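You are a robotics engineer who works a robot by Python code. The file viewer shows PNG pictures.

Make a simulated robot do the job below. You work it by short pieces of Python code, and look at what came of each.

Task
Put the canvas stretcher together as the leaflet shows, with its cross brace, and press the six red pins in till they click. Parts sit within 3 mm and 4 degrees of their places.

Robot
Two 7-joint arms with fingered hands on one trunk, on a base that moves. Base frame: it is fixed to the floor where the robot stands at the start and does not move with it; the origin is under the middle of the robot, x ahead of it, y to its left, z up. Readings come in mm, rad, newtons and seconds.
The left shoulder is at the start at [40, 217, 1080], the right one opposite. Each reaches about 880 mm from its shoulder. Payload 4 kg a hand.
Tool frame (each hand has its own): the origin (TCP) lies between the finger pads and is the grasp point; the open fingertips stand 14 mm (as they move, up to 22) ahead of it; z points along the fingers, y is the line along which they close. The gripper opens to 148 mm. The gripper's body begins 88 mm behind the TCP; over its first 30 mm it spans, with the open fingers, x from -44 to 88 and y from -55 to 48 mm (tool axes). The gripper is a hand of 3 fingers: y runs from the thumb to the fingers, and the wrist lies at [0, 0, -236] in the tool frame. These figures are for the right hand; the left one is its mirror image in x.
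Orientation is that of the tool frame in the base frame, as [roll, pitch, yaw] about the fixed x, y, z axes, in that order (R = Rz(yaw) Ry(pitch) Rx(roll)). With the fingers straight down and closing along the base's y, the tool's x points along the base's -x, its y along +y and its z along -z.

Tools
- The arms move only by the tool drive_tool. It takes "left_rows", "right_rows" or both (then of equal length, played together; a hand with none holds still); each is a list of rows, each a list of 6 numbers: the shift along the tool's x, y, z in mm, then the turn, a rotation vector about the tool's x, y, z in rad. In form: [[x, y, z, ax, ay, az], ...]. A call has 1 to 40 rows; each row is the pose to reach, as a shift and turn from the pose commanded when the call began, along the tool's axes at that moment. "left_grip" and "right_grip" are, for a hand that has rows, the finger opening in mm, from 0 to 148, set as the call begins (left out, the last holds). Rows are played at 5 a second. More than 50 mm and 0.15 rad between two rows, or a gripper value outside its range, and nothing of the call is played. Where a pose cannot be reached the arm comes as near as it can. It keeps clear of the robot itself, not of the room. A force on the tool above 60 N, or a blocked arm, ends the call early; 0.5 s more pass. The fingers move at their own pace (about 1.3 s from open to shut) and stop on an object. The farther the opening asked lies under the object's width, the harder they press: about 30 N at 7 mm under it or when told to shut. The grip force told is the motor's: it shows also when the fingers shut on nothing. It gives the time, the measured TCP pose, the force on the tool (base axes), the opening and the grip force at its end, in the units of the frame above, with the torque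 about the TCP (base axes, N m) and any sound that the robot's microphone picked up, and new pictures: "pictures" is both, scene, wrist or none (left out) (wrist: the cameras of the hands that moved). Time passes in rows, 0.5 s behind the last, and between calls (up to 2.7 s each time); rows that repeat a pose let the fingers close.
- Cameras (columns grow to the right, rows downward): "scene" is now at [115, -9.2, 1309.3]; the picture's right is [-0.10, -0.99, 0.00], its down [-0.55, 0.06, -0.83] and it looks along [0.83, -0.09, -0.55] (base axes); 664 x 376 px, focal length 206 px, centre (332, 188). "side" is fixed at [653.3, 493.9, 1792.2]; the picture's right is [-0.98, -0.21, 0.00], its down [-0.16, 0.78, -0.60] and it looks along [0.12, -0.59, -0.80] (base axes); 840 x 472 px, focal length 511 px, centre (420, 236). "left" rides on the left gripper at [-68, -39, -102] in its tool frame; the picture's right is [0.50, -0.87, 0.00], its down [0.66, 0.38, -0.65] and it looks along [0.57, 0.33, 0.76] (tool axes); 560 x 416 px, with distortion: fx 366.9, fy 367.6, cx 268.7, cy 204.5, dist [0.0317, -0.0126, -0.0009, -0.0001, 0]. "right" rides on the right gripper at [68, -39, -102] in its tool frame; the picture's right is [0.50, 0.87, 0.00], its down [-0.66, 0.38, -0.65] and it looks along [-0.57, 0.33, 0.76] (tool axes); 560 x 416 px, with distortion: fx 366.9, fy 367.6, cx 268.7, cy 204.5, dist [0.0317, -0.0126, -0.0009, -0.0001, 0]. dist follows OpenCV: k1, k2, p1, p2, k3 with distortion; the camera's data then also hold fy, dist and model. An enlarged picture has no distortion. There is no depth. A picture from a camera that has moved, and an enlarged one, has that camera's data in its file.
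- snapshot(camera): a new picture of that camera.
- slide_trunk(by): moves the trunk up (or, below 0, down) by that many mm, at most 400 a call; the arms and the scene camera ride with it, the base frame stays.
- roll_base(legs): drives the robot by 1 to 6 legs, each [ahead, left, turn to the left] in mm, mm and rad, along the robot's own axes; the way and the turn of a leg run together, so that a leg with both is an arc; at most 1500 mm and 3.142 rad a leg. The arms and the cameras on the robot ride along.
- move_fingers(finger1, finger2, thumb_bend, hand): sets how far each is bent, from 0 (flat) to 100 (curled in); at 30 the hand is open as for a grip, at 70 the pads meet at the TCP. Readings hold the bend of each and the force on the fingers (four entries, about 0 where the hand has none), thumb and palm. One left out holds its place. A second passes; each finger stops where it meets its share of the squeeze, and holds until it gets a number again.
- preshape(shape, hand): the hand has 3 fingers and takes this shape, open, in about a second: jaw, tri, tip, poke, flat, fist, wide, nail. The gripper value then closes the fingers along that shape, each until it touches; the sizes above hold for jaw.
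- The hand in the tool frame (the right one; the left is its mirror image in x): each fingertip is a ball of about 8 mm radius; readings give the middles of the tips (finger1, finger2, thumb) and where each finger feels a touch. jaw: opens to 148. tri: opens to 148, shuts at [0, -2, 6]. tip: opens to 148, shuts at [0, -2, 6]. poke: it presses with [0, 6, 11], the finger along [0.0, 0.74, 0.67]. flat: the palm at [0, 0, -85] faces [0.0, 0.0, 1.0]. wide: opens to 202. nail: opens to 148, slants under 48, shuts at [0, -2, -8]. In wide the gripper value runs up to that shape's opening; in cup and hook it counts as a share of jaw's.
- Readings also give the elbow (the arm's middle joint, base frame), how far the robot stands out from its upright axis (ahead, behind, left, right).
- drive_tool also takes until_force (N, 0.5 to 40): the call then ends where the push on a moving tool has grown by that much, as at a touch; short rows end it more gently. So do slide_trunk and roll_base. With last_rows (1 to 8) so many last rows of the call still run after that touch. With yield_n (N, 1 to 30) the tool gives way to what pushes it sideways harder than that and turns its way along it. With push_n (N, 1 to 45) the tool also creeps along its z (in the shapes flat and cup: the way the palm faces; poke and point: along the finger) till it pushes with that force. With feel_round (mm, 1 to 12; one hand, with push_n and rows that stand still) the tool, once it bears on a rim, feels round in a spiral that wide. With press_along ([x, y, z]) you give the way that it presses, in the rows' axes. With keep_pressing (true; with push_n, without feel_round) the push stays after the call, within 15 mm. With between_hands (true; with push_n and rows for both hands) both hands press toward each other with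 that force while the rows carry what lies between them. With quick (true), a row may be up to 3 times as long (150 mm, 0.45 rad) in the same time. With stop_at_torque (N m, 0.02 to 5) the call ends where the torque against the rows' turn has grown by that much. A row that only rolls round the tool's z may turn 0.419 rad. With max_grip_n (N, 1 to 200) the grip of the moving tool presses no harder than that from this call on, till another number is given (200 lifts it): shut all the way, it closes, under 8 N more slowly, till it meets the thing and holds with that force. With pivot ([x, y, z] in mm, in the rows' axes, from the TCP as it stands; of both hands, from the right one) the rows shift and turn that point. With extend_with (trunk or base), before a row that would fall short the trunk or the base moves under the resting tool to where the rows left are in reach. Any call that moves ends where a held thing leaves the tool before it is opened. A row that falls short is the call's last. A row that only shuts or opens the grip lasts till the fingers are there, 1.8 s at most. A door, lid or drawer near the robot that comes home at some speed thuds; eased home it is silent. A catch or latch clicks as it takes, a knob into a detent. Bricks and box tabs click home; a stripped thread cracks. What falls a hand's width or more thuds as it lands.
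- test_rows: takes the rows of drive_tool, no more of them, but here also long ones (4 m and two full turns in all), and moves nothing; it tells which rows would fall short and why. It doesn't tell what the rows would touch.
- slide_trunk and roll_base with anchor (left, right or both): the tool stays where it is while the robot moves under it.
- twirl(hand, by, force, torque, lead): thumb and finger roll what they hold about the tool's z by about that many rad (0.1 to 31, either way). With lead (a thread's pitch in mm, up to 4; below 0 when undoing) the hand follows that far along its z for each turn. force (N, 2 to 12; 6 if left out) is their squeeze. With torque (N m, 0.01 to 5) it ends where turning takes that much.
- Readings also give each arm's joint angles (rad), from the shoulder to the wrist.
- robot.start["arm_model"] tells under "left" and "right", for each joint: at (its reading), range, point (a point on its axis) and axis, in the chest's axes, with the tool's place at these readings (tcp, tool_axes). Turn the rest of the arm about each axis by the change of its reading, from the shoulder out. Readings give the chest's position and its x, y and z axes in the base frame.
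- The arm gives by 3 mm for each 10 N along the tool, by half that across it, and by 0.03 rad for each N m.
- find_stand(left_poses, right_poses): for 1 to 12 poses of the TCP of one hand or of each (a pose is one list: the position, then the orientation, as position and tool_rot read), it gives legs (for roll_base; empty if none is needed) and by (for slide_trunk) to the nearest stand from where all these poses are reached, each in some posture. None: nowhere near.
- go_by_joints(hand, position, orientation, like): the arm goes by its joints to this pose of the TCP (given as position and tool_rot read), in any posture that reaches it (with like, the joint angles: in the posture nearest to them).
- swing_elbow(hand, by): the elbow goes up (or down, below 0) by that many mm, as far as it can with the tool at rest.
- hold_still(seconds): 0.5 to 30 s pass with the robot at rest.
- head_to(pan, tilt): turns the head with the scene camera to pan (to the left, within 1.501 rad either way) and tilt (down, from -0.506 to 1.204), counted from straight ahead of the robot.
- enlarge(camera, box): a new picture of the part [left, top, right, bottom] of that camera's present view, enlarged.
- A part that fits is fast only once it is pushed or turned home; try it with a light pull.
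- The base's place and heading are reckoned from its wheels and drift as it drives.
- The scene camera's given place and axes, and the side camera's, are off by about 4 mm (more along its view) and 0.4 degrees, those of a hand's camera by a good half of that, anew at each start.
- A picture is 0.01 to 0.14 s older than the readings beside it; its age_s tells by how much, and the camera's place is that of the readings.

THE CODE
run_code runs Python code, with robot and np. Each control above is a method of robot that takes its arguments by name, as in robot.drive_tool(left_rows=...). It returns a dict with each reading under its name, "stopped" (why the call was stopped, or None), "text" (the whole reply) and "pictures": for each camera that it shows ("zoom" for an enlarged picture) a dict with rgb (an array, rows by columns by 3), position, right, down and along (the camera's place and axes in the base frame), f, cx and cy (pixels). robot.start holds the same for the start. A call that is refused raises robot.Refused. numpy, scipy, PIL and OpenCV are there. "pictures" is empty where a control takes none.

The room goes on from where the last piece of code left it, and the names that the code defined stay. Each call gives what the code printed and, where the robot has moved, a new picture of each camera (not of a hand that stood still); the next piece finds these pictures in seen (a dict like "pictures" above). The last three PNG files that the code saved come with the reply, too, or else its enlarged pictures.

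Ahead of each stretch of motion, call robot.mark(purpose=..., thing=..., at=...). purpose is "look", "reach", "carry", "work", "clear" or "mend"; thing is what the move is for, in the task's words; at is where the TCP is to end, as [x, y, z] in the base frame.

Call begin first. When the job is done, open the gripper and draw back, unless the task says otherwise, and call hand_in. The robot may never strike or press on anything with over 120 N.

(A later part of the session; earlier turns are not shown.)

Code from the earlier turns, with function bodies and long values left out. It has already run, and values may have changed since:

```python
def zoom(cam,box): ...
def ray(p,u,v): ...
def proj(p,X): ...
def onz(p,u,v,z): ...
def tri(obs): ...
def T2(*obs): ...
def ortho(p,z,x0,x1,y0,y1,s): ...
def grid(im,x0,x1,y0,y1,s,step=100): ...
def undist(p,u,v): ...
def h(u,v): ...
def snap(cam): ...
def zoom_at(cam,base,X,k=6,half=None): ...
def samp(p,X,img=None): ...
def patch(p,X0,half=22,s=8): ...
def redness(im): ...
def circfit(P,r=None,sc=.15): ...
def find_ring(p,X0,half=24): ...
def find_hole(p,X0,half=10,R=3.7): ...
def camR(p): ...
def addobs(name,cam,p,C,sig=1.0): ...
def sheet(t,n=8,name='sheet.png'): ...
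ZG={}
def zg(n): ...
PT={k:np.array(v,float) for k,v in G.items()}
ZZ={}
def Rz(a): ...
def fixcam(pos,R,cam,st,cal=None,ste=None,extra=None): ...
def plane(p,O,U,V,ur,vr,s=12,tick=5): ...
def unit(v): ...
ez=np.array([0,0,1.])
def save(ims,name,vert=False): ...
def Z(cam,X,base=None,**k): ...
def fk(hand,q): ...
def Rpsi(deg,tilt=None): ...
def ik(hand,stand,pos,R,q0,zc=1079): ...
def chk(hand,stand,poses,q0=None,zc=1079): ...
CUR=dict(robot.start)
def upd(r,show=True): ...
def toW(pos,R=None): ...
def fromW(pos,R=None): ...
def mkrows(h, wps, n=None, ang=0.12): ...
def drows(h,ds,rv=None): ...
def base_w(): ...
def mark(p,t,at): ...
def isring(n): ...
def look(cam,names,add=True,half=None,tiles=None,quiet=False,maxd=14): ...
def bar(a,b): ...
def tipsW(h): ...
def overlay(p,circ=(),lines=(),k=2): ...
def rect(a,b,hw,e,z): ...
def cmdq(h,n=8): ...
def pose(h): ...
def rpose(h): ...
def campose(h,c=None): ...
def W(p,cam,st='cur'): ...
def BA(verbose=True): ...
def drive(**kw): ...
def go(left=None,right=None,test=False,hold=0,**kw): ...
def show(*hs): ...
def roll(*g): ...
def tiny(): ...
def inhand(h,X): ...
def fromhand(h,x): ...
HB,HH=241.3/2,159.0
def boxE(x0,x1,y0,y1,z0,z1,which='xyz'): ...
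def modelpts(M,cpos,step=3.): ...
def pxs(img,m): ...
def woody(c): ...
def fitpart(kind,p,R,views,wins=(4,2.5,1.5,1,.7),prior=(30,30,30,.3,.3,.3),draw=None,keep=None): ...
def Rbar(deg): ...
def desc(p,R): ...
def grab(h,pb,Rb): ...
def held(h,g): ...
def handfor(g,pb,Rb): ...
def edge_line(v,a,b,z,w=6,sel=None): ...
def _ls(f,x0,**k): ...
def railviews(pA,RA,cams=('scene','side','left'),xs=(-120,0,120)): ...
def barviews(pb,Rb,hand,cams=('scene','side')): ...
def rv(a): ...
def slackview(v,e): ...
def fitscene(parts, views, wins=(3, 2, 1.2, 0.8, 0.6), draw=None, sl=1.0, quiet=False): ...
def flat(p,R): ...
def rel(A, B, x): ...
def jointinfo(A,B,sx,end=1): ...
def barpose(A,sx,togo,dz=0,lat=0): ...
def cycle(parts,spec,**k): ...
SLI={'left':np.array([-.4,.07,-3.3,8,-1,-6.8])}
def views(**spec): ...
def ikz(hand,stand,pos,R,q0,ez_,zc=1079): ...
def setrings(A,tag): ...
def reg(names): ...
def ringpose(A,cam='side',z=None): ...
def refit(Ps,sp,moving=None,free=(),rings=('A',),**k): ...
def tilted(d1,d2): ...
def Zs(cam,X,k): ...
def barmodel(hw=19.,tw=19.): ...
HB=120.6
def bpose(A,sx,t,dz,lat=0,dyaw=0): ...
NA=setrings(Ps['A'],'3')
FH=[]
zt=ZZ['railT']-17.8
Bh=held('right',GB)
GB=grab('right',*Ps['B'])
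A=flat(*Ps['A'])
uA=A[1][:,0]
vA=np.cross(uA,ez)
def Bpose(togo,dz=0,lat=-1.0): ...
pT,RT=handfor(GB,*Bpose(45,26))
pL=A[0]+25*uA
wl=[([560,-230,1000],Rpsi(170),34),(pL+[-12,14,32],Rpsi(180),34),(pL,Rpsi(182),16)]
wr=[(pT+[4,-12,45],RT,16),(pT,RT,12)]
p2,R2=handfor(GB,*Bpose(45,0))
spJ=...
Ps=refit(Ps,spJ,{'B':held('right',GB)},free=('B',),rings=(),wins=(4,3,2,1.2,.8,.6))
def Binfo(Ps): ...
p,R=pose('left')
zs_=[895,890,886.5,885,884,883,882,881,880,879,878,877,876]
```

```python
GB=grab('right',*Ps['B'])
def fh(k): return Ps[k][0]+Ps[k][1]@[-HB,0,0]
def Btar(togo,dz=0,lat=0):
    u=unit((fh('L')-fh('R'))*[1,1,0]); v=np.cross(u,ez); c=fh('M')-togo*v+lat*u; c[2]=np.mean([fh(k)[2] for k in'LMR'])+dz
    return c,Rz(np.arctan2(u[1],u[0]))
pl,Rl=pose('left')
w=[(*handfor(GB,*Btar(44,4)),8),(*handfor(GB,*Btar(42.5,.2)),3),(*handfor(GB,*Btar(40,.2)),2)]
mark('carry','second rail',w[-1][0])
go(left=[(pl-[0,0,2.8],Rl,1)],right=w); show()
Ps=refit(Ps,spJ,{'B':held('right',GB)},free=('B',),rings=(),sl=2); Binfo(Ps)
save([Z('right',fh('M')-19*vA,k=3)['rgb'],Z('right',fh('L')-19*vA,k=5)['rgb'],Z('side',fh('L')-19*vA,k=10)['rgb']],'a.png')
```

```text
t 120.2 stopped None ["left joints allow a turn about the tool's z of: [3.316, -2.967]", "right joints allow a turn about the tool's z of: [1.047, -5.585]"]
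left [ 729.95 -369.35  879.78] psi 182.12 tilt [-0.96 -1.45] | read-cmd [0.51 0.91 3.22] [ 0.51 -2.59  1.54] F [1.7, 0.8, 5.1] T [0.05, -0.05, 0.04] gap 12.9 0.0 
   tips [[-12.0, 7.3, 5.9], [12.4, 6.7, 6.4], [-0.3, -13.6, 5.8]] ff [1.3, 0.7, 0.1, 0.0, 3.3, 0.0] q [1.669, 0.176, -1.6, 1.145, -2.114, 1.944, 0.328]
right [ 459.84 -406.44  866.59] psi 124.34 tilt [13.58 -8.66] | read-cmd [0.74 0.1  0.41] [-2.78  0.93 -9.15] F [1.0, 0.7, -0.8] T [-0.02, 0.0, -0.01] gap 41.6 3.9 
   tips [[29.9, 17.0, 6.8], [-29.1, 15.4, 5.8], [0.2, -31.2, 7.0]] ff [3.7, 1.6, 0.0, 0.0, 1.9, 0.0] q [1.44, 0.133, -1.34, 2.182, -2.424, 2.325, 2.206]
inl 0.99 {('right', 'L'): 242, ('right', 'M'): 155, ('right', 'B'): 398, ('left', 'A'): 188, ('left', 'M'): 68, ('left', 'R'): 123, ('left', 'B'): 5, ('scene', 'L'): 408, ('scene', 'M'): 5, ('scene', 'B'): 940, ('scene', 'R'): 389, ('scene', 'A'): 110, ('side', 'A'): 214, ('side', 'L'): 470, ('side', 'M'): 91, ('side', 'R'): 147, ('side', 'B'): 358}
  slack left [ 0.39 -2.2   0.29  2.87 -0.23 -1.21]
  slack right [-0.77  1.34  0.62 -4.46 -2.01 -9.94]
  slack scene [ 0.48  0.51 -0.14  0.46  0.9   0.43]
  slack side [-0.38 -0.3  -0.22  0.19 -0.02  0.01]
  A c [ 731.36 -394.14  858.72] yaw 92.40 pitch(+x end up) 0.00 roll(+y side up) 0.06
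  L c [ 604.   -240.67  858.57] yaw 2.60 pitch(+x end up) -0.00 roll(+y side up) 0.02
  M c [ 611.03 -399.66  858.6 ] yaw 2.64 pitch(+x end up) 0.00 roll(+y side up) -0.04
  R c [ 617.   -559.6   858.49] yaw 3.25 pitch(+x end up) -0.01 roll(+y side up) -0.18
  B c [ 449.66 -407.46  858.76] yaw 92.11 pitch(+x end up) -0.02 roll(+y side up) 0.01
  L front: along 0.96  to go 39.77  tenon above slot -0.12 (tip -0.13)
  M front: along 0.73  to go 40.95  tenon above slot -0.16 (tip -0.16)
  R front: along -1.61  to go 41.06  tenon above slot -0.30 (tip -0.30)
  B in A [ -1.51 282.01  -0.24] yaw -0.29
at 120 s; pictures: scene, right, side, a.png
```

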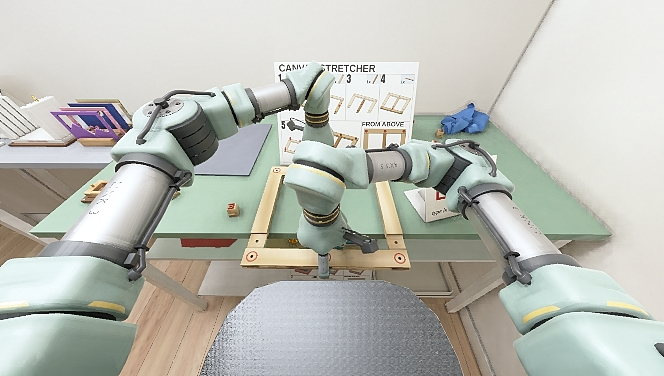

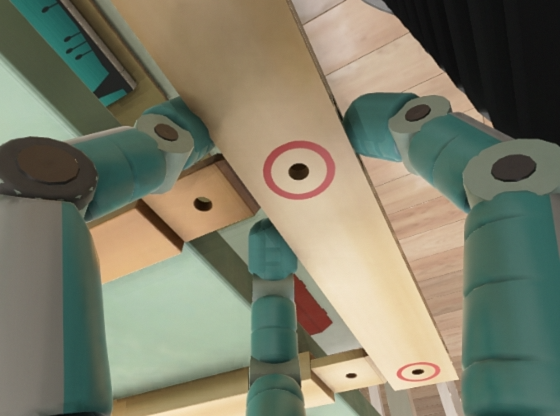

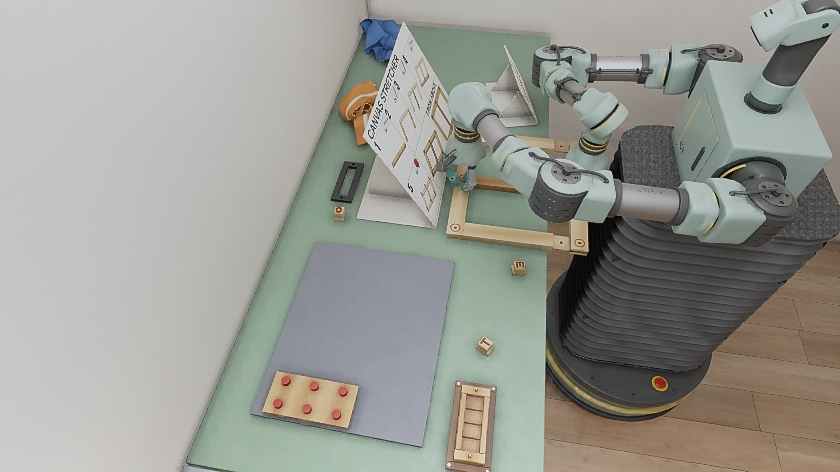

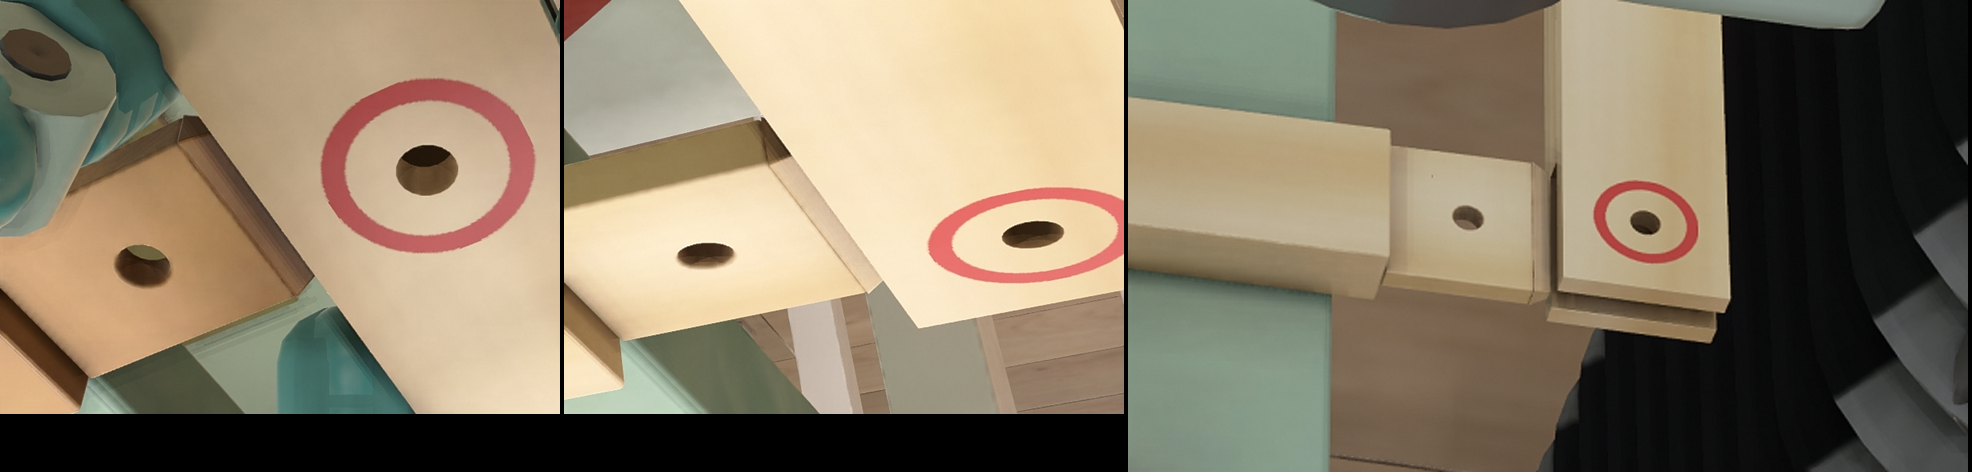

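```python
GB=grab('right',*Ps['B']); pl,Rl=pose('left')
w=[(*handfor(GB,*Btar(38.5,.1,-.1)),1.5),(*handfor(GB,*Btar(29,.1,-.1)),2.5)]
mark('work','second rail',handfor(GB,*Btar(0))[0])
go(left=[(pl-[0,0,2.0],Rl,1)],right=w); show()
Ps=refit(Ps,spJ,{'B':held('right',GB)},free=('B',),rings=(),sl=2,wins=(6,4,3,2,1.2,.8,.6)); Binfo(Ps); tiny()
```

```text
t 121.9 stopped None ["left joints allow a turn about the tool's z of: [3.316, -2.967]", "right joints allow a turn about the tool's z of: [1.222, -5.585]"]
left [ 729.95 -369.35  877.78] psi 182.12 tilt [-0.96 -1.45] | read-cmd [-1.19  0.42  4.72] [ 0.63 -5.59  4.55] F [0.5, 0.3, 9.8] T [0.0, -0.02, -0.03] gap 10.8 0.0 
   tips [[-12.0, 7.3, 5.9], [11.9, 7.5, 6.2], [-0.3, -13.6, 5.8]] ff [3.0, 2.1, 0.0, 0.0, 5.5, 0.1] q [1.669, 0.178, -1.6, 1.148, -2.115, 1.943, 0.33]
right [ 471.76 -405.45  866.49] psi 124.57 tilt [13.71 -8.26] | read-cmd [ 0.72  0.19 -0.29] [-3.13  1.01 -7.19] F [0.3, -0.3, -0.6] T [0.01, -0.02, 0.02] gap 41.6 3.4 
   tips [[29.9, 17.0, 6.8], [-29.1, 15.4, 5.8], [0.2, -31.2, 7.0]] ff [3.6, 1.3, 0.1, 0.0, 1.9, 0.1] q [1.45, 0.147, -1.347, 2.142, -2.417, 2.304, 2.157]
inl 0.99 {('right', 'A'): 1, ('right', 'L'): 244, ('right', 'M'): 153, ('right', 'B'): 397, ('left', 'A'): 181, ('left', 'M'): 68, ('left', 'R'): 122, ('left', 'B'): 9, ('scene', 'L'): 392, ('scene', 'M'): 4, ('scene', 'B'): 950, ('scene', 'R'): 375, ('scene', 'A'): 104, ('side', 'A'): 218, ('side', 'L'): 458, ('side', 'M'): 93, ('side', 'R'): 137, ('side', 'B'): 322}
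  slack left [-0.06 -2.39  2.51  2.22 -2.55 -2.04]
  slack right [ 0.17  1.1   0.8  -5.57 -1.48 -6.24]
  slack scene [ 0.36  0.56 -0.28  0.46  0.64  0.48]
  slack side [-0.39 -0.24 -0.22  0.19  0.05 -0.01]
  A c [ 731.3  -394.03  858.7 ] yaw 92.43 pitch(+x end up) 0.01 roll(+y side up) 0.04
  L c [ 603.88 -240.59  858.57] yaw 2.61 pitch(+x end up) 0.01 roll(+y side up) 0.02
  M c [ 610.92 -399.49  858.61] yaw 2.56 pitch(+x end up) -0.01 roll(+y side up) -0.06
  R c [ 616.91 -559.56  858.47] yaw 3.27 pitch(+x end up) -0.01 roll(+y side up) -0.19
  B c [ 462.54 -406.76  858.8 ] yaw 92.55 pitch(+x end up) -0.03 roll(+y side up) 0.05
  L front: along 0.60  to go 28.01  tenon above slot -0.13 (tip -0.15)
  M front: along 0.63  to go 27.96  tenon above slot -0.15 (tip -0.16)
  R front: along -2.02  to go 26.82  tenon above slot -0.36 (tip -0.37)
  B in A [ -1.32 269.06  -0.11] yaw 0.12
at 122 s; pictures: scene, right, side, t.png
```

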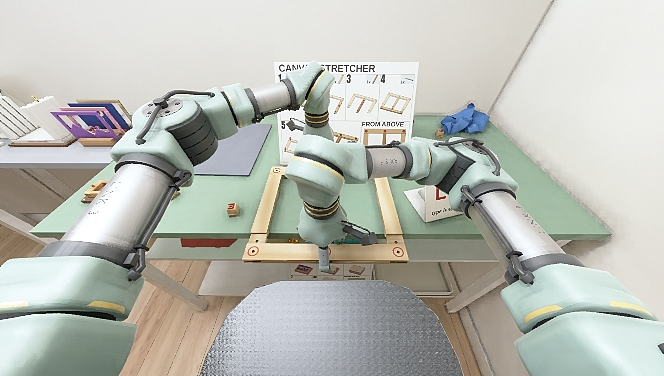

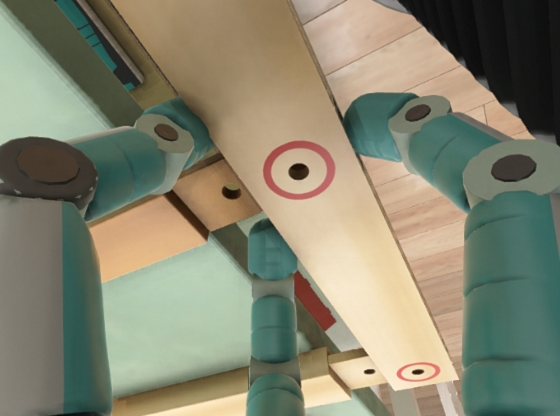

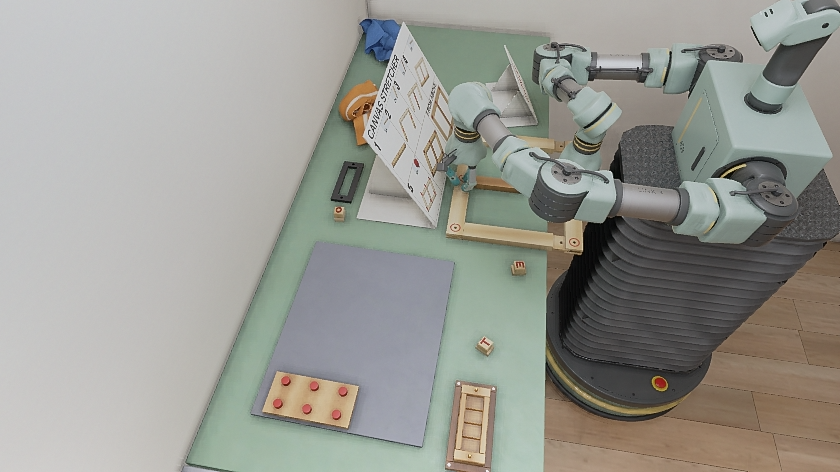

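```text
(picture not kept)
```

```python
GB=grab('right',*Ps['B']); A=flat(*Ps['A']); uA=A[1][:,0]; vA=np.cross(uA,ez)
def Bpose(togo,dz=0,lat=0): 
    c=A[0]-(2*HB+togo)*vA+lat*uA; c[2]=Ps['M'][0][2]+dz; return c,A[1]
w=[(*handfor(GB,*Bpose(8,.15,-.6)),5),(*handfor(GB,*Bpose(-1.8,.15,-.4)),2.5)]
go(right=w); show()
Ps=refit(Ps,spJ,{'B':Bpose(0,0,-.5)},free=('B',),rings=(),sl=2); Binfo(Ps)
for k,sx in(('L',HH),('M',0),('R',-HH)): jointinfo(Ps['A'],Ps[k],sx)
save([Z('scene',fh('L')+10*vA,k=9)['rgb'],Z('scene',fh('R')+10*vA,k=9)['rgb'],Z('right',fh('M')+10*vA,k=2.5)['rgb']],'a.png')
```

```text
t 124.2 stopped None ["right joints allow a turn about the tool's z of: [1.222, -5.411]"]
left [ 729.95 -369.35  877.78] psi 182.12 tilt [-0.96 -1.45] | read-cmd [-1.29  0.82  4.62] [-1.44 -3.67  4.55] F [-0.1, 0.1, 10.2] T [-0.03, -0.01, -0.02] gap 11.4 0.0 
   tips [[-12.0, 7.3, 5.9], [11.9, 7.5, 6.2], [-0.3, -13.6, 5.8]] ff [1.8, 4.8, 0.0, 0.1, 3.8, 0.1] q [1.669, 0.178, -1.6, 1.148, -2.114, 1.943, 0.33]
right [ 501.35 -403.3   866.46] psi 124.45 tilt [14.58 -7.7 ] | read-cmd [1.14 1.17 0.44] [-3.71  1.9  -5.06] F [0.0, 0.9, -1.4] T [0.02, 0.0, -0.02] gap 46.7 0.9 
   tips [[33.2, 18.4, 3.1], [-27.4, 17.0, 5.4], [1.2, -34.0, 3.6]] ff [0.8, 0.9, 0.0, 0.0, 0.0, 0.0] q [1.47, 0.168, -1.363, 2.047, -2.403, 2.265, 2.07]
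inl 0.99 {('right', 'A'): 3, ('right', 'L'): 136, ('right', 'M'): 60, ('right', 'B'): 351, ('left', 'A'): 171, ('left', 'M'): 68, ('left', 'R'): 113, ('left', 'B'): 19, ('scene', 'L'): 257, ('scene', 'B'): 929, ('scene', 'R'): 270, ('scene', 'A'): 275, ('scene', 'M'): 4, ('side', 'A'): 214, ('side', 'L'): 334, ('side', 'M'): 93, ('side', 'R'): 66, ('side', 'B'): 278}
  slack left [-0.29 -2.22  2.49  1.54 -2.36 -0.52]
  slack right [ 0.43  1.55  1.56 -5.77 -1.74 -3.94]
  slack scene [ 0.45  0.28 -0.39  0.35  0.57  0.52]
  slack side [-0.48 -0.11  0.07  0.1   0.03 -0.11]
  A c [ 731.27 -394.32  858.75] yaw 92.45 pitch(+x end up) 0.00 roll(+y side up) 0.05
  L c [ 602.9  -240.65  858.5 ] yaw 2.49 pitch(+x end up) -0.03 roll(+y side up) -0.01
  M c [ 611.3  -399.52  858.55] yaw 2.39 pitch(+x end up) -0.00 roll(+y side up) -0.08
  R c [ 617.83 -559.81  858.49] yaw 3.22 pitch(+x end up) -0.01 roll(+y side up) -0.19
  B c [ 489.52 -404.37  858.61] yaw 92.62 pitch(+x end up) -0.02 roll(+y side up) -0.12
  L front: along -0.37  to go 0.13  tenon above slot -0.00 (tip 0.05)
  M front: along -0.25  to go 1.27  tenon above slot -0.05 (tip -0.01)
  R front: along -3.40  to go 0.48  tenon above slot -0.15 (tip -0.11)
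  B in A [  0.29 241.95  -0.37] yaw 0.17
  joint: along rail 0.10  to go 1.08  height -0.31 | square err 0.04 deg, roll -0.01, pitch 0.03
  joint: along rail -0.20  to go -0.52  height -0.20 | square err -0.06 deg, roll -0.09, pitch 0.05
  joint: along rail 0.11  to go -0.18  height -0.28 | square err 0.77 deg, roll -0.19, pitch 0.05
at 124 s; pictures: scene, right, side, a.png
```

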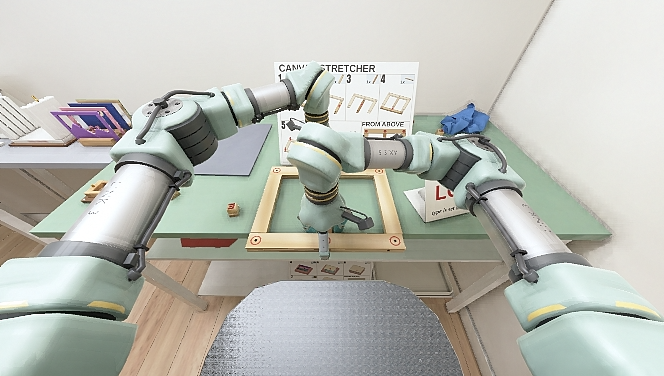

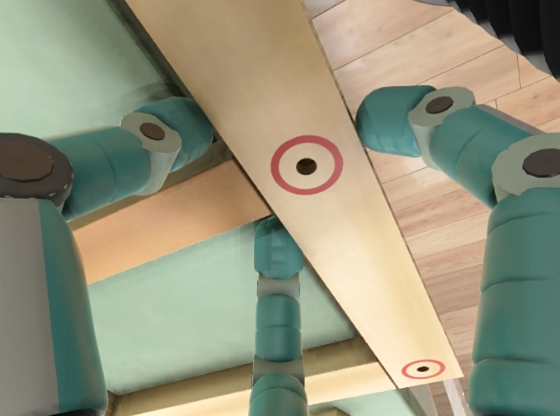

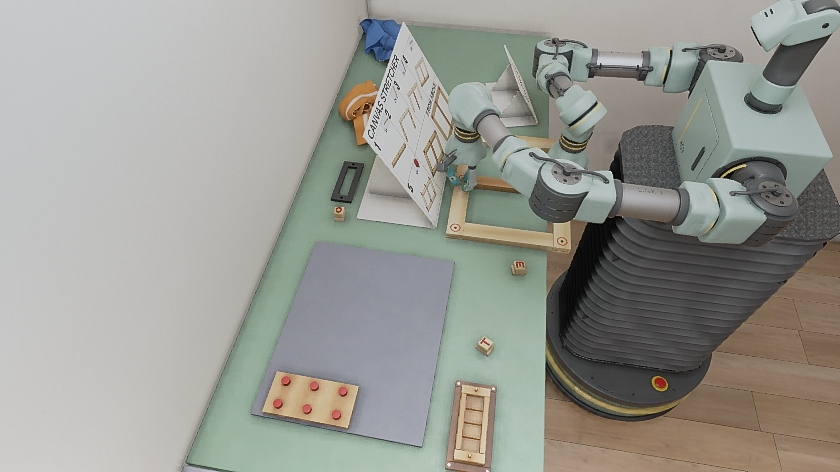

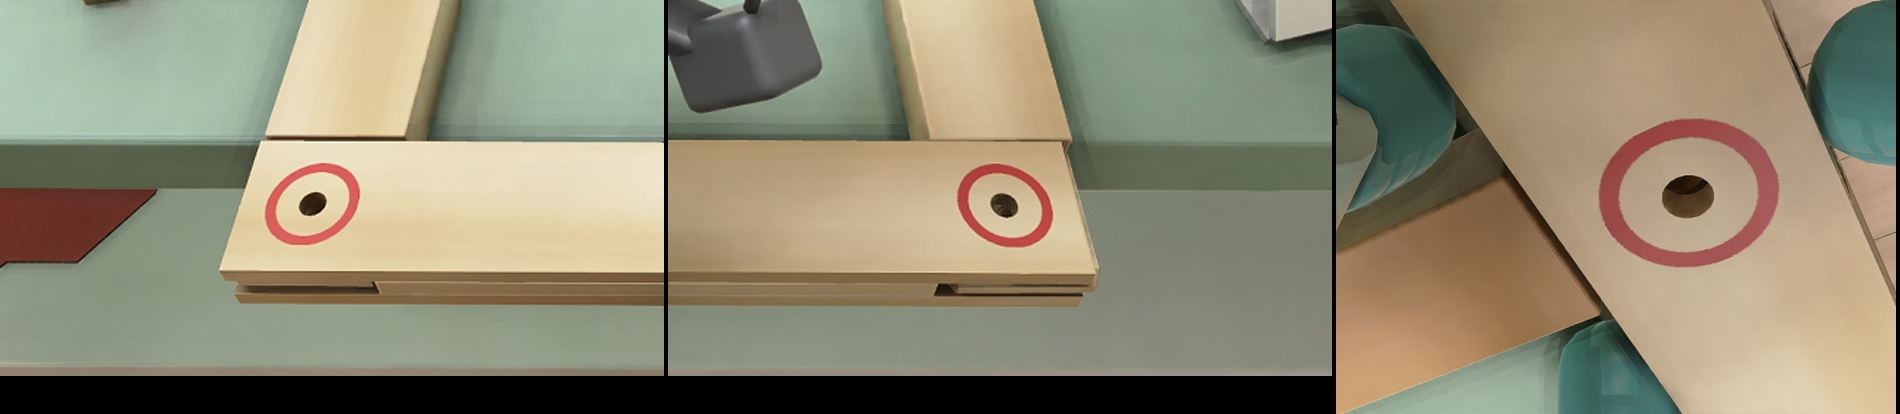

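```python
pl,Rl=pose('left')
mark('clear','first rail',[660,-215,975])
go(left=[(pl+[0,0,22],Rl,10),(pl+[-15,25,55],Rl,26),([660,-215,975],Rpsi(205),34)])
mark('work','second rail',pose('right')[0]+21*vA)
r=upd(robot.move_fingers(finger1=57,finger2=57.5,thumb_bend=57.5,hand='right')); show('right'); print(CUR['right_bend'])
def spF():
    c=Ps['A'][0]-120*vA
    return dict(right=[(0,1),(c-120*vA+150*uA,3)],scene=[(c-120*vA+130*uA,6),(c-120*vA-130*uA,6),(c+110*vA+110*uA,6),(c+110*vA-110*uA,6),(c,2.8)],side=[(c,2.6),(c-120*vA+140*uA,6),(c+120*vA+100*uA,6)])
def finfo(Ps):
    Binfo(Ps)
    for k,sx in(('L',HH),('M',0),('R',-HH)): jointinfo(Ps['A'],Ps[k],sx)
Ps=refit(Ps,spF(),free=('B',),rings=(),sl=2); finfo(Ps); tiny()
```

```text
t 126.9 stopped None ["left joints allow a turn about the tool's z of: [3.665, -2.793]"]
t 128.2 stopped None []
right [ 501.35 -403.3   866.46] psi 124.45 tilt [14.58 -7.7 ] | read-cmd [0.34 1.67 0.24] [-4.27  2.72 -4.06] F [-0.2, 0.1, -0.5] T [0.0, 0.0, 0.01] gap 43.7 0.4 
   tips [[33.0, 16.6, 5.8], [-27.3, 17.1, 6.2], [0.2, -31.8, 6.8]] ff [0.9, 0.5, 0.1, 0.1, 0.0, 0.1] q [1.47, 0.168, -1.361, 2.049, -2.403, 2.265, 2.072]
[54.0, 57.0, 57.0]
inl 0.99 {('right', 'L'): 142, ('right', 'M'): 55, ('right', 'B'): 175, ('scene', 'L'): 418, ('scene', 'B'): 952, ('scene', 'M'): 46, ('scene', 'R'): 394, ('scene', 'A'): 535, ('side', 'A'): 517, ('side', 'L'): 550, ('side', 'M'): 76, ('side', 'R'): 50, ('side', 'B'): 74}
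  slack right [ -2.45   0.46   2.13 -11.11  12.28  19.62]
  slack scene [ 0.54  0.44 -0.71  0.54 -0.11 -0.34]
  slack side [ 0.04 -0.55 -0.23  0.29  0.06 -0.  ]
  A c [ 735.69 -394.24  858.71] yaw 92.45 pitch(+x end up) 0.01 roll(+y side up) -0.03
  L c [ 608.1  -240.15  858.41] yaw 2.22 pitch(+x end up) -0.02 roll(+y side up) 0.01
  M c [ 611.51 -400.44  858.72] yaw 3.15 pitch(+x end up) 0.01 roll(+y side up) -0.01
  R c [ 621.36 -560.14  858.56] yaw 3.45 pitch(+x end up) 0.00 roll(+y side up) -0.15
  B c [ 489.56 -407.44  858.37] yaw 94.24 pitch(+x end up) 0.00 roll(+y side up) -0.17
  L front: along 3.33  to go 10.05  tenon above slot 0.05 (tip 0.11)
  M front: along 0.26  to go 1.55  tenon above slot 0.33 (tip 0.38)
  R front: along -1.37  to go -0.44  tenon above slot 0.20 (tip 0.25)
  B in A [ -2.69 246.47  -0.2 ] yaw 1.79
  joint: along rail -0.09  to go 0.30  height -0.35 | square err -0.23 deg, roll 0.01, pitch -0.05
  joint: along rail 0.59  to go 3.74  height 0.04 | square err 0.71 deg, roll -0.02, pitch -0.02
  joint: along rail 0.25  to go 0.72  height -0.13 | square err 1.01 deg, roll -0.15, pitch -0.03
at 128 s; pictures: scene, right, left, side, t.png
```

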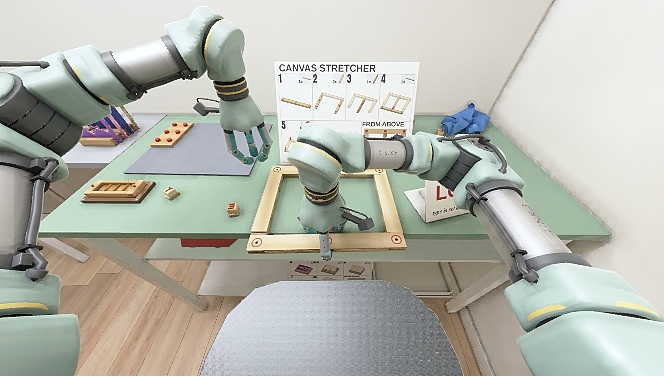

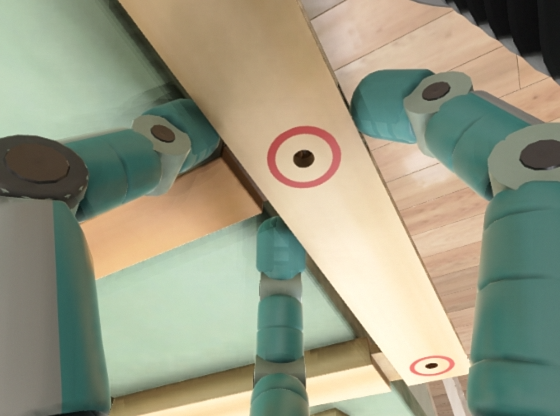

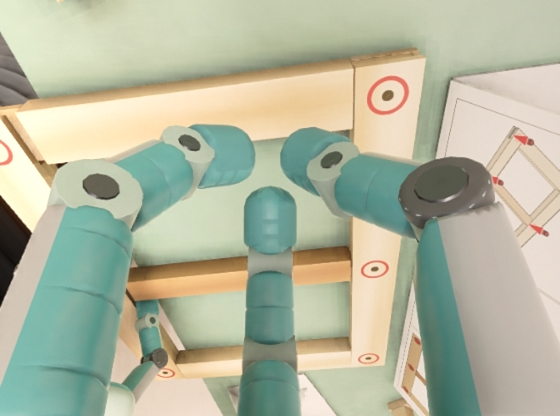

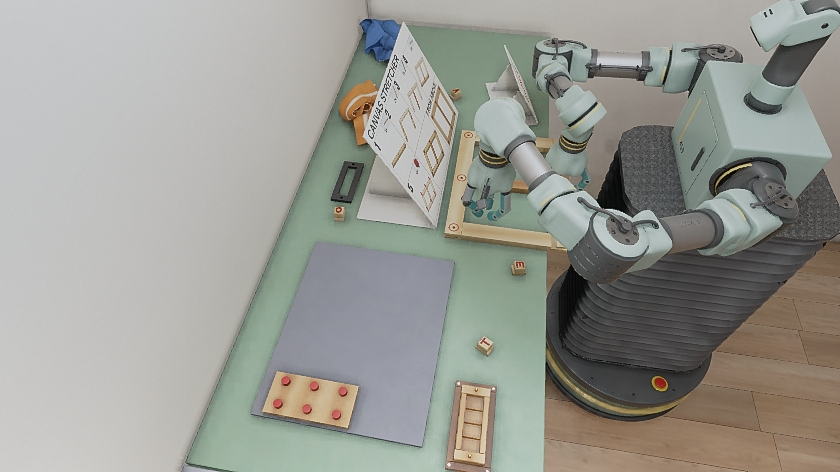

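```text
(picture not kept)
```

```python
A=flat(*Ps['A']); uA=A[1][:,0]; vA=np.cross(uA,ez)
mark('mend','second rail',pose('right')[0]+20*vA)
r=drive(right_rows=drows('right',[[0,0,1],[0,0,2],2*vA+[0,0,2],4*vA+[0,0,2]]),right_grip=80); show('right')
print([rel(Ps['B'],(t,np.eye(3)),[0,0,0]) for t in tipsW('right')])
y1=rel(Ps['B'],(tipsW('right')[0],np.eye(3)),[0,0,0])[1]; free=y1-19-7.0; print('free',free)
p,R=pose('right')
go(right=[(p+free*vA,R,3),(p+(free+7.5)*vA+3*uA,R,2)]); show('right')
G0=dict(Ps); G0['B']=(A[0]-(2*HB-1.5)*vA-1.5*uA,A[1])
def guessframe():
    out={}
    for k in'AB':
        ok=False
        for cam in('scene','side'):
            try: out[k]=ringpose(flat(*Ps[k]),cam); ok=True; break
            except Exception: pass
        if not ok: out[k]=Ps[k]
    for k,sx in(('L',HH),('M',0),('R',-HH)):
        a_=out['A'][0]+out['A'][1][:,0]*sx; b_=out['B'][0]+out['B'][1][:,0]*(sx+LATF[k]); d=a_-b_
        out[k]=((a_+b_)/2,Rz(np.arctan2(d[1],d[0])))
    return out
LATF={'L':1,'M':0,'R':-2}
Ps=refit(guessframe(),spF(),rings=(),sl=2,wins=(4,3,2,1.2,.8,.6)); finfo(Ps); tiny()
```

```text
t 129.6 stopped None ["right joints allow a turn about the tool's z of: [1.222, -5.411]"]
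right [ 505.35 -403.13  868.46] psi 124.45 tilt [14.58 -7.7 ] | read-cmd [0.24 0.19 0.04] [-4.27  2.72 -4.06] F [-0.2, -1.2, 0.0] T [-0.01, -0.01, 0.0] gap 79.4 0.0 
   tips [[42.5, 23.4, 5.6], [-40.8, 23.5, 6.3], [0.3, -47.2, 6.2]] ff [0.0, 0.0, 0.1, 0.1, 0.0, 0.0] q [1.475, 0.171, -1.361, 2.039, -2.4, 2.264, 2.059]
[array([ 1.91, 32.35,  3.92]), array([ 43.92, -39.59,   3.64]), array([-37.86, -39.65,   4.47])]
free 6.350908587017102
t 131.3 stopped None ["right joints allow a turn about the tool's z of: [1.222, -5.236]"]
right [ 519.06 -399.54  868.46] psi 124.45 tilt [14.58 -7.7 ] | read-cmd [-0.66  1.68 -0.46] [-4.27  2.72 -4.06] F [-0.5, -1.2, -0.6] T [0.0, 0.04, 0.02] gap 80.3 0.1 
   tips [[43.1, 24.8, 6.9], [-40.8, 23.5, 6.3], [0.3, -47.2, 6.2]] ff [1.3, 0.1, 0.0, 0.0, 0.0, 0.0] q [1.482, 0.168, -1.372, 1.986, -2.396, 2.246, 2.021]
inl 0.99 {('right', 'A'): 14, ('right', 'B'): 385, ('right', 'L'): 168, ('right', 'M'): 102, ('scene', 'B'): 985, ('scene', 'L'): 403, ('scene', 'M'): 67, ('scene', 'R'): 384, ('scene', 'A'): 664, ('side', 'A'): 518, ('side', 'B'): 132, ('side', 'L'): 544, ('side', 'M'): 75, ('side', 'R'): 35}
  slack right [-0.75  2.1   0.13 -8.2   0.24 -3.93]
  slack scene [ 0.25  0.3  -0.57  0.59 -0.18  0.17]
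  slack side [-0.06 -0.83 -0.54  0.27  0.19  0.05]
  A c [ 735.52 -394.13  858.78] yaw 92.47 pitch(+x end up) 0.02 roll(+y side up) -0.08
  B c [ 494.06 -405.49  858.64] yaw 92.49 pitch(+x end up) -0.01 roll(+y side up) -0.06
  L c [ 607.23 -240.12  858.57] yaw 2.25 pitch(+x end up) -0.02 roll(+y side up) 0.03
  M c [ 615.18 -400.07  858.6 ] yaw 2.74 pitch(+x end up) -0.00 roll(+y side up) -0.11
  R c [ 622.39 -560.07  858.48] yaw 3.48 pitch(+x end up) 0.00 roll(+y side up) -0.15
  L front: along 1.82  to go -0.35  tenon above slot -0.01 (tip 0.02)
  M front: along -0.37  to go 0.63  tenon above slot -0.04 (tip -0.02)
  R front: along -3.09  to go 0.90  tenon above slot -0.19 (tip -0.17)
  B in A [ -0.94 241.72   0.19] yaw 0.02
  joint: along rail -0.07  to go 0.93  height -0.29 | square err -0.23 deg, roll 0.01, pitch -0.09
  joint: along rail -0.17  to go -0.11  height -0.19 | square err 0.27 deg, roll -0.13, pitch -0.08
  joint: along rail 0.22  to go -0.39  height -0.26 | square err 1.01 deg, roll -0.17, pitch -0.08
at 131 s; pictures: scene, right, side, t.png
```

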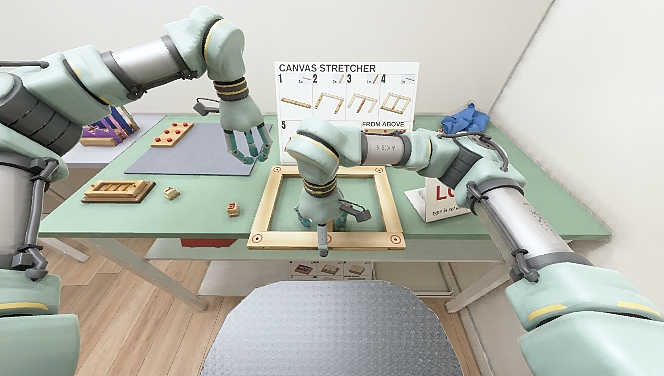

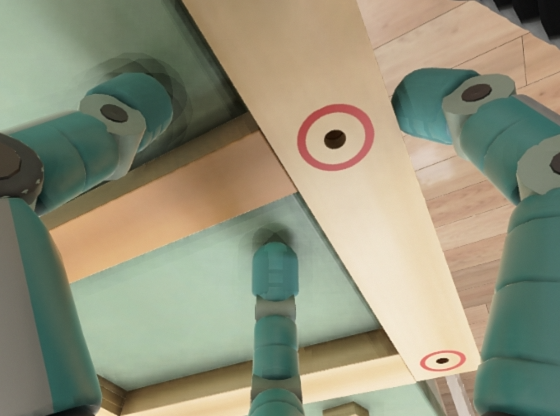

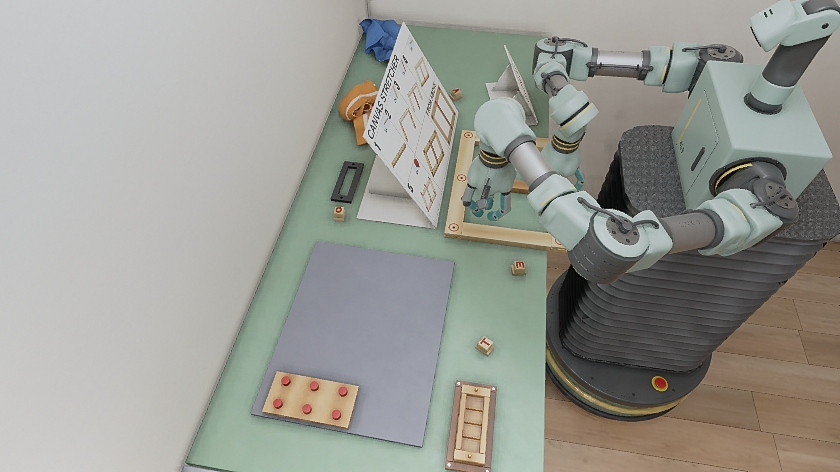

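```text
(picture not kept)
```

```python
p,R=pose('right')
mark('work','stretcher frame',p+17*vA)
go(right=[(p+5*vA+.5*uA+[0,0,-.5],R,2.5),(p+11*vA+1*uA+[0,0,1.2],R,2)]); show('right')
LATF={'L':1.5,'M':0,'R':-3}
for k in Ps: Ps[k]=(Ps[k][0]+9*vA,Ps[k][1])
Ps=refit(guessframe(),spF(),rings=(),sl=2,wins=(4,3,2,1.2,.8,.6)); finfo(Ps); tiny()
```

```text
t 133.3 stopped None ["right joints allow a turn about the tool's z of: [1.396, -5.236]"]
right [ 530.   -398.07  869.66] psi 124.45 tilt [14.58 -7.7 ] | read-cmd [-1.6   1.09  0.04] [-4.84  3.55 -4.06] F [-5.5, -0.1, -0.7] T [-0.01, -0.02, -0.03] gap 81.3 0.1 
   tips [[44.4, 25.6, 5.5], [-40.8, 23.5, 6.3], [0.3, -47.2, 6.2]] ff [5.5, 0.1, 0.0, 0.1, 0.0, 0.0] q [1.491, 0.173, -1.375, 1.95, -2.388, 2.234, 1.988]
inl 0.99 {('right', 'A'): 19, ('right', 'B'): 361, ('right', 'L'): 178, ('right', 'M'): 104, ('scene', 'B'): 938, ('scene', 'L'): 388, ('scene', 'R'): 389, ('scene', 'A'): 732, ('scene', 'M'): 14, ('side', 'A'): 519, ('side', 'B'): 152, ('side', 'L'): 560, ('side', 'M'): 69, ('side', 'R'): 27}
  slack right [-1.24  1.09  0.43 -8.65  0.52 -3.53]
  slack scene [ 0.16  0.24 -0.97  0.96 -1.19  0.59]
  slack side [ 0.15 -0.52 -0.41  0.33  0.    0.06]
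  A c [ 742.28 -393.81  858.82] yaw 92.58 pitch(+x end up) 0.01 roll(+y side up) -0.13
  B c [ 500.99 -404.53  858.79] yaw 92.63 pitch(+x end up) -0.01 roll(+y side up) 0.53
  L c [ 614.41 -238.98  858.47] yaw 2.50 pitch(+x end up) -0.00 roll(+y side up) 0.03
  M c [ 621.81 -399.49  858.53] yaw 2.54 pitch(+x end up) 0.01 roll(+y side up) -0.13
  R c [ 629.37 -559.99  858.46] yaw 2.96 pitch(+x end up) -0.00 roll(+y side up) -0.15
  L front: along 1.46  to go 0.29  tenon above slot -0.30 (tip -0.48)
  M front: along -0.33  to go 0.33  tenon above slot -0.29 (tip -0.47)
  R front: along -2.89  to go 0.52  tenon above slot -0.34 (tip -0.52)
  B in A [  0.17 241.53   0.51] yaw 0.04
  joint: along rail 1.25  to go 0.16  height -0.38 | square err -0.09 deg, roll 0.02, pitch -0.13
  joint: along rail -0.34  to go 0.01  height -0.27 | square err -0.04 deg, roll -0.14, pitch -0.12
  joint: along rail -1.13  to go -0.30  height -0.34 | square err 0.38 deg, roll -0.15, pitch -0.13
at 133 s; pictures: scene, right, side, t.png
```

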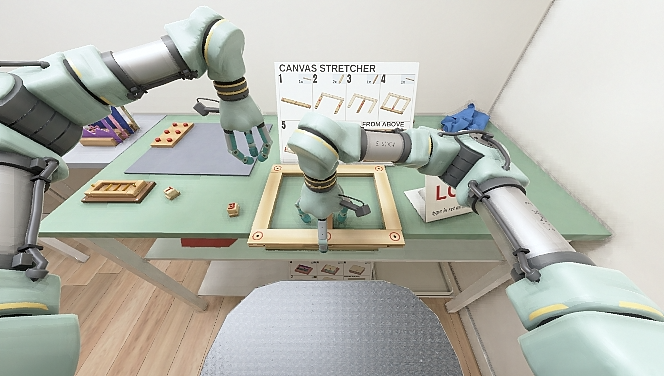

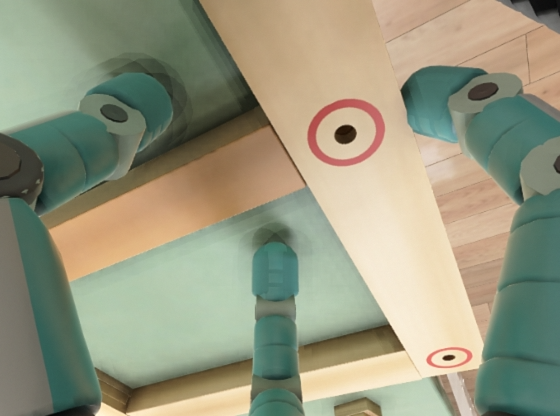

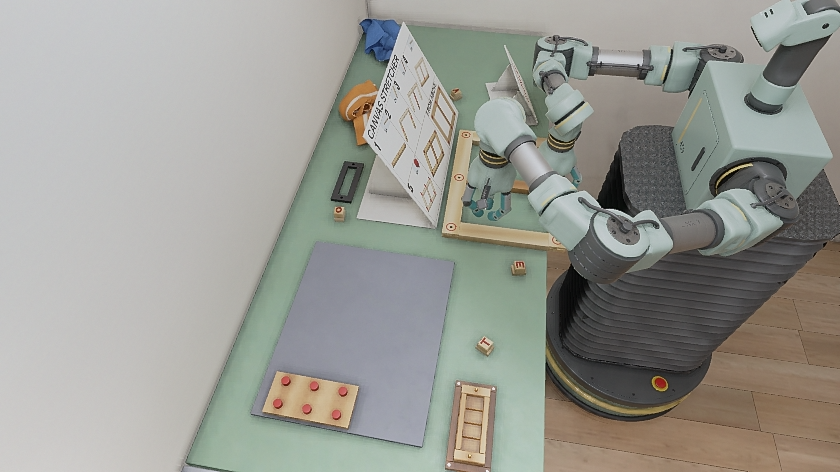

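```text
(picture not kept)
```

```python
r=drive(right_rows=drows('right',[[0,0,z]-vA*z*.15 for z in(.7,1.4,2.1,2.8,3.5)])); show('right')
Ps=refit(guessframe(),spF(),rings=(),free=('B',),sl=2,wins=(4,3,2,1.2,.8,.6),quiet=True); print(desc(*Ps['A']),'\n',desc(*Ps['B'])); finfo(Ps); tiny()
```

```text
t 135.0 stopped None ["right joints allow a turn about the tool's z of: [1.396, -5.236]"]
right [ 529.48 -398.1   873.16] psi 124.45 tilt [14.58 -7.7 ] | read-cmd [-3.98 -0.39 -1.86] [-4.84  3.55 -4.06] F [-9.6, 0.7, -2.3] T [0.02, -0.07, -0.06] gap 80.1 0.1 
   tips [[42.7, 24.8, 5.5], [-40.8, 23.5, 6.3], [0.3, -47.2, 6.2]] ff [8.6, 0.1, 0.0, 0.0, 0.1, 0.0] q [1.494, 0.173, -1.374, 1.953, -2.384, 2.238, 1.991]
c [ 742.29 -393.82  858.76] yaw 92.58 pitch(+x end up) 0.00 roll(+y side up) -0.10 
 c [ 500.79 -404.5   859.42] yaw 92.56 pitch(+x end up) -0.13 roll(+y side up) 1.03
  L front: along 1.53  to go 0.32  tenon above slot -0.38 (tip -0.71)
  M front: along -0.12  to go 0.58  tenon above slot -0.72 (tip -1.06)
  R front: along -3.16  to go 1.23  tenon above slot -1.30 (tip -1.64)
  B in A [  0.19 241.73   1.06] yaw -0.02
  joint: along rail 1.22  to go 0.17  height -0.30 | square err -0.12 deg, roll 0.01, pitch -0.15
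  joint: along rail -0.27  to go -0.03  height -0.10 | square err -0.08 deg, roll -0.13, pitch -0.10
  joint: along rail -1.13  to go -0.60  height -0.31 | square err 0.44 deg, roll -0.15, pitch -0.10
at 135 s; pictures: scene, side, t.png
```

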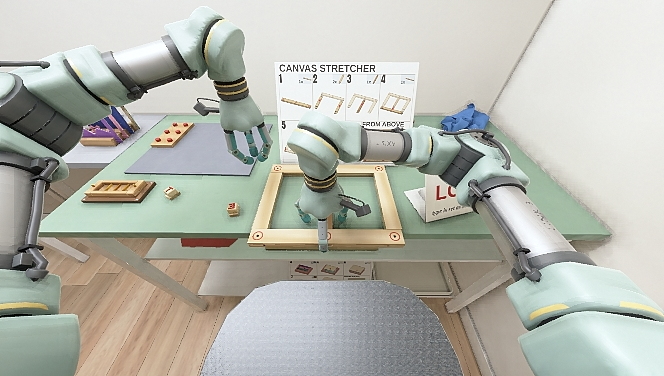

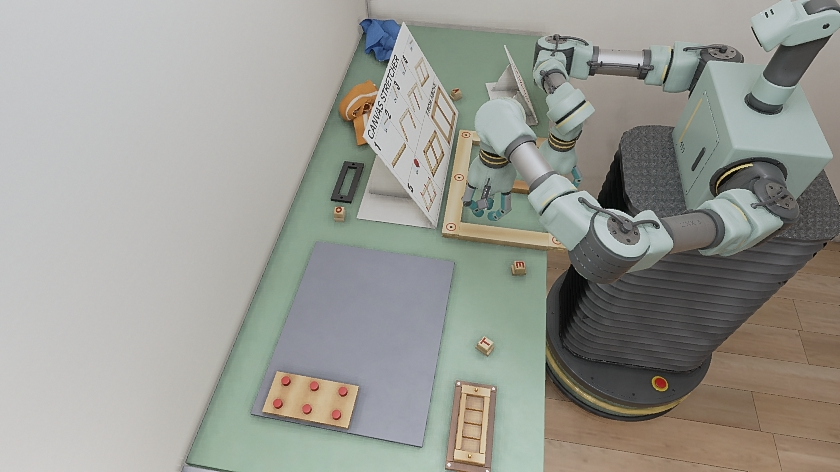

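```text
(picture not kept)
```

```python
r=drive(right_rows=drows('right',[-vA*d+[0,0,z] for d,z in((.7,.2),(1.4,.5),(2.1,.9),(2.7,1.3),(3.0,1.6))])); show('right')
Ps=refit(guessframe(),spF(),rings=(),free=('B',),sl=2,wins=(4,3,2,1.2,.8,.6),quiet=True); print(desc(*Ps['A']),'\n',desc(*Ps['B'])); finfo(Ps); tiny()
```

```text
t 136.2 stopped None ["right joints allow a turn about the tool's z of: [1.396, -5.236]"]
right [ 526.48 -398.22  874.76] psi 124.45 tilt [14.58 -7.7 ] | read-cmd [-1.58 -0.06 -2.46] [-5.67  2.98 -1.06] F [-7.9, 0.5, -2.9] T [-0.01, -0.04, -0.04] gap 79.2 0.1 
   tips [[42.1, 24.3, 6.7], [-40.8, 23.5, 6.3], [0.3, -47.2, 6.2]] ff [7.9, 0.0, 0.0, 0.0, 0.0, 0.0] q [1.496, 0.171, -1.372, 1.958, -2.382, 2.241, 1.997]
c [ 742.16 -393.91  858.76] yaw 92.58 pitch(+x end up) 0.00 roll(+y side up) -0.09 
 c [ 500.61 -404.54  859.48] yaw 92.54 pitch(+x end up) -0.14 roll(+y side up) 1.04
  L front: along 1.50  to go 0.38  tenon above slot -0.39 (tip -0.71)
  M front: along -0.10  to go 0.70  tenon above slot -0.76 (tip -1.10)
  R front: along -3.19  to go 1.42  tenon above slot -1.41 (tip -1.76)
  B in A [  0.24 241.77   1.09] yaw -0.03
  joint: along rail 1.22  to go 0.11  height -0.32 | square err -0.12 deg, roll -0.01, pitch -0.15
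  joint: along rail -0.31  to go -0.11  height -0.07 | square err -0.10 deg, roll -0.12, pitch -0.09
  joint: along rail -1.16  to go -0.72  height -0.32 | square err 0.43 deg, roll -0.17, pitch -0.09
at 136 s; pictures: scene, side, t.png
```

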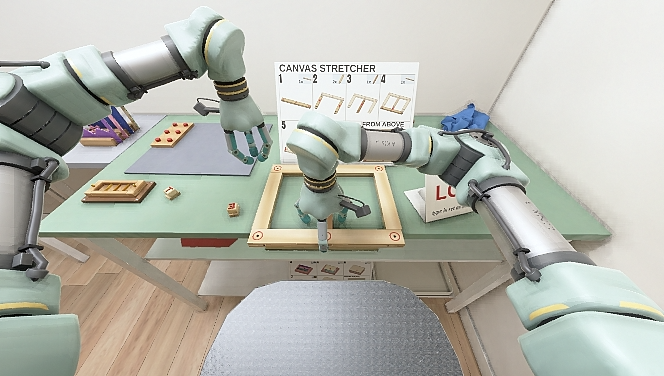

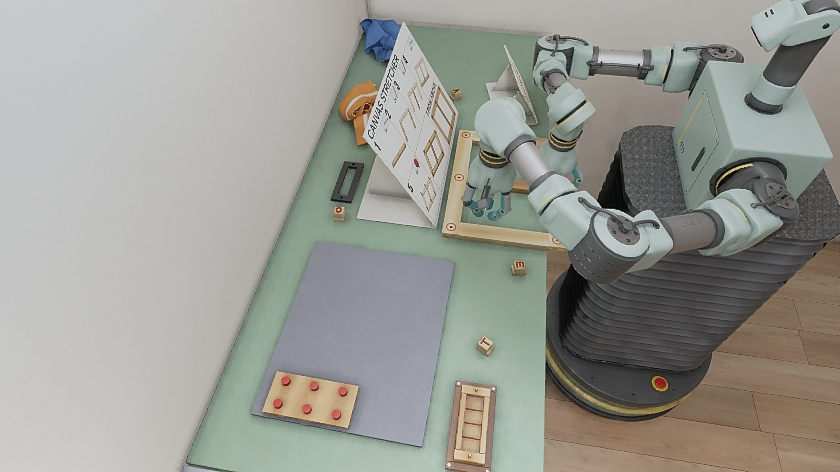

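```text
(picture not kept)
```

```python
r=drive(right_rows=drows('right',[-vA*d+[0,0,z] for d,z in((.8,.2),(1.6,.4),(2.3,.6),(2.9,.8),(3.2,.9))])); show('right')
Ps=refit(guessframe(),spF(),rings=(),free=('B',),sl=2,wins=(4,3,2,1.2,.8,.6),quiet=True); print(desc(*Ps['A']),'\n',desc(*Ps['B'])); finfo(Ps); tiny()
```

```text
t 137.8 stopped None ["right joints allow a turn about the tool's z of: [1.396, -5.236]"]
right [ 523.28 -398.36  875.66] psi 124.45 tilt [14.58 -7.7 ] | read-cmd [-1.09 -0.21  0.24] [-5.67  2.98 -1.06] F [-5.4, -0.4, -2.2] T [-0.04, -0.06, 0.01] gap 78.0 0.1 
   tips [[39.2, 22.2, 6.0], [-40.8, 23.5, 6.3], [0.3, -47.2, 6.2]] ff [5.4, 0.0, 0.0, 0.0, 0.0, 0.0] q [1.497, 0.169, -1.367, 1.969, -2.381, 2.246, 2.005]
c [ 742.12 -393.88  858.81] yaw 92.58 pitch(+x end up) 0.00 roll(+y side up) -0.10 
 c [ 500.76 -404.57  859.04] yaw 92.62 pitch(+x end up) -0.01 roll(+y side up) 0.99
  L front: along 1.50  to go 0.57  tenon above slot -0.36 (tip -0.68)
  M front: along -0.27  to go 0.58  tenon above slot -0.42 (tip -0.75)
  R front: along -2.96  to go 0.65  tenon above slot -0.54 (tip -0.87)
  B in A [  0.2  241.59   0.63] yaw 0.04
  joint: along rail 1.21  to go -0.05  height -0.33 | square err -0.12 deg, roll 0.03, pitch -0.13
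  joint: along rail -0.39  to go -0.18  height -0.20 | square err -0.08 deg, roll -0.13, pitch -0.10
  joint: along rail -1.08  to go -0.35  height -0.31 | square err 0.40 deg, roll -0.14, pitch -0.10
at 138 s; pictures: scene, right, side, t.png
```

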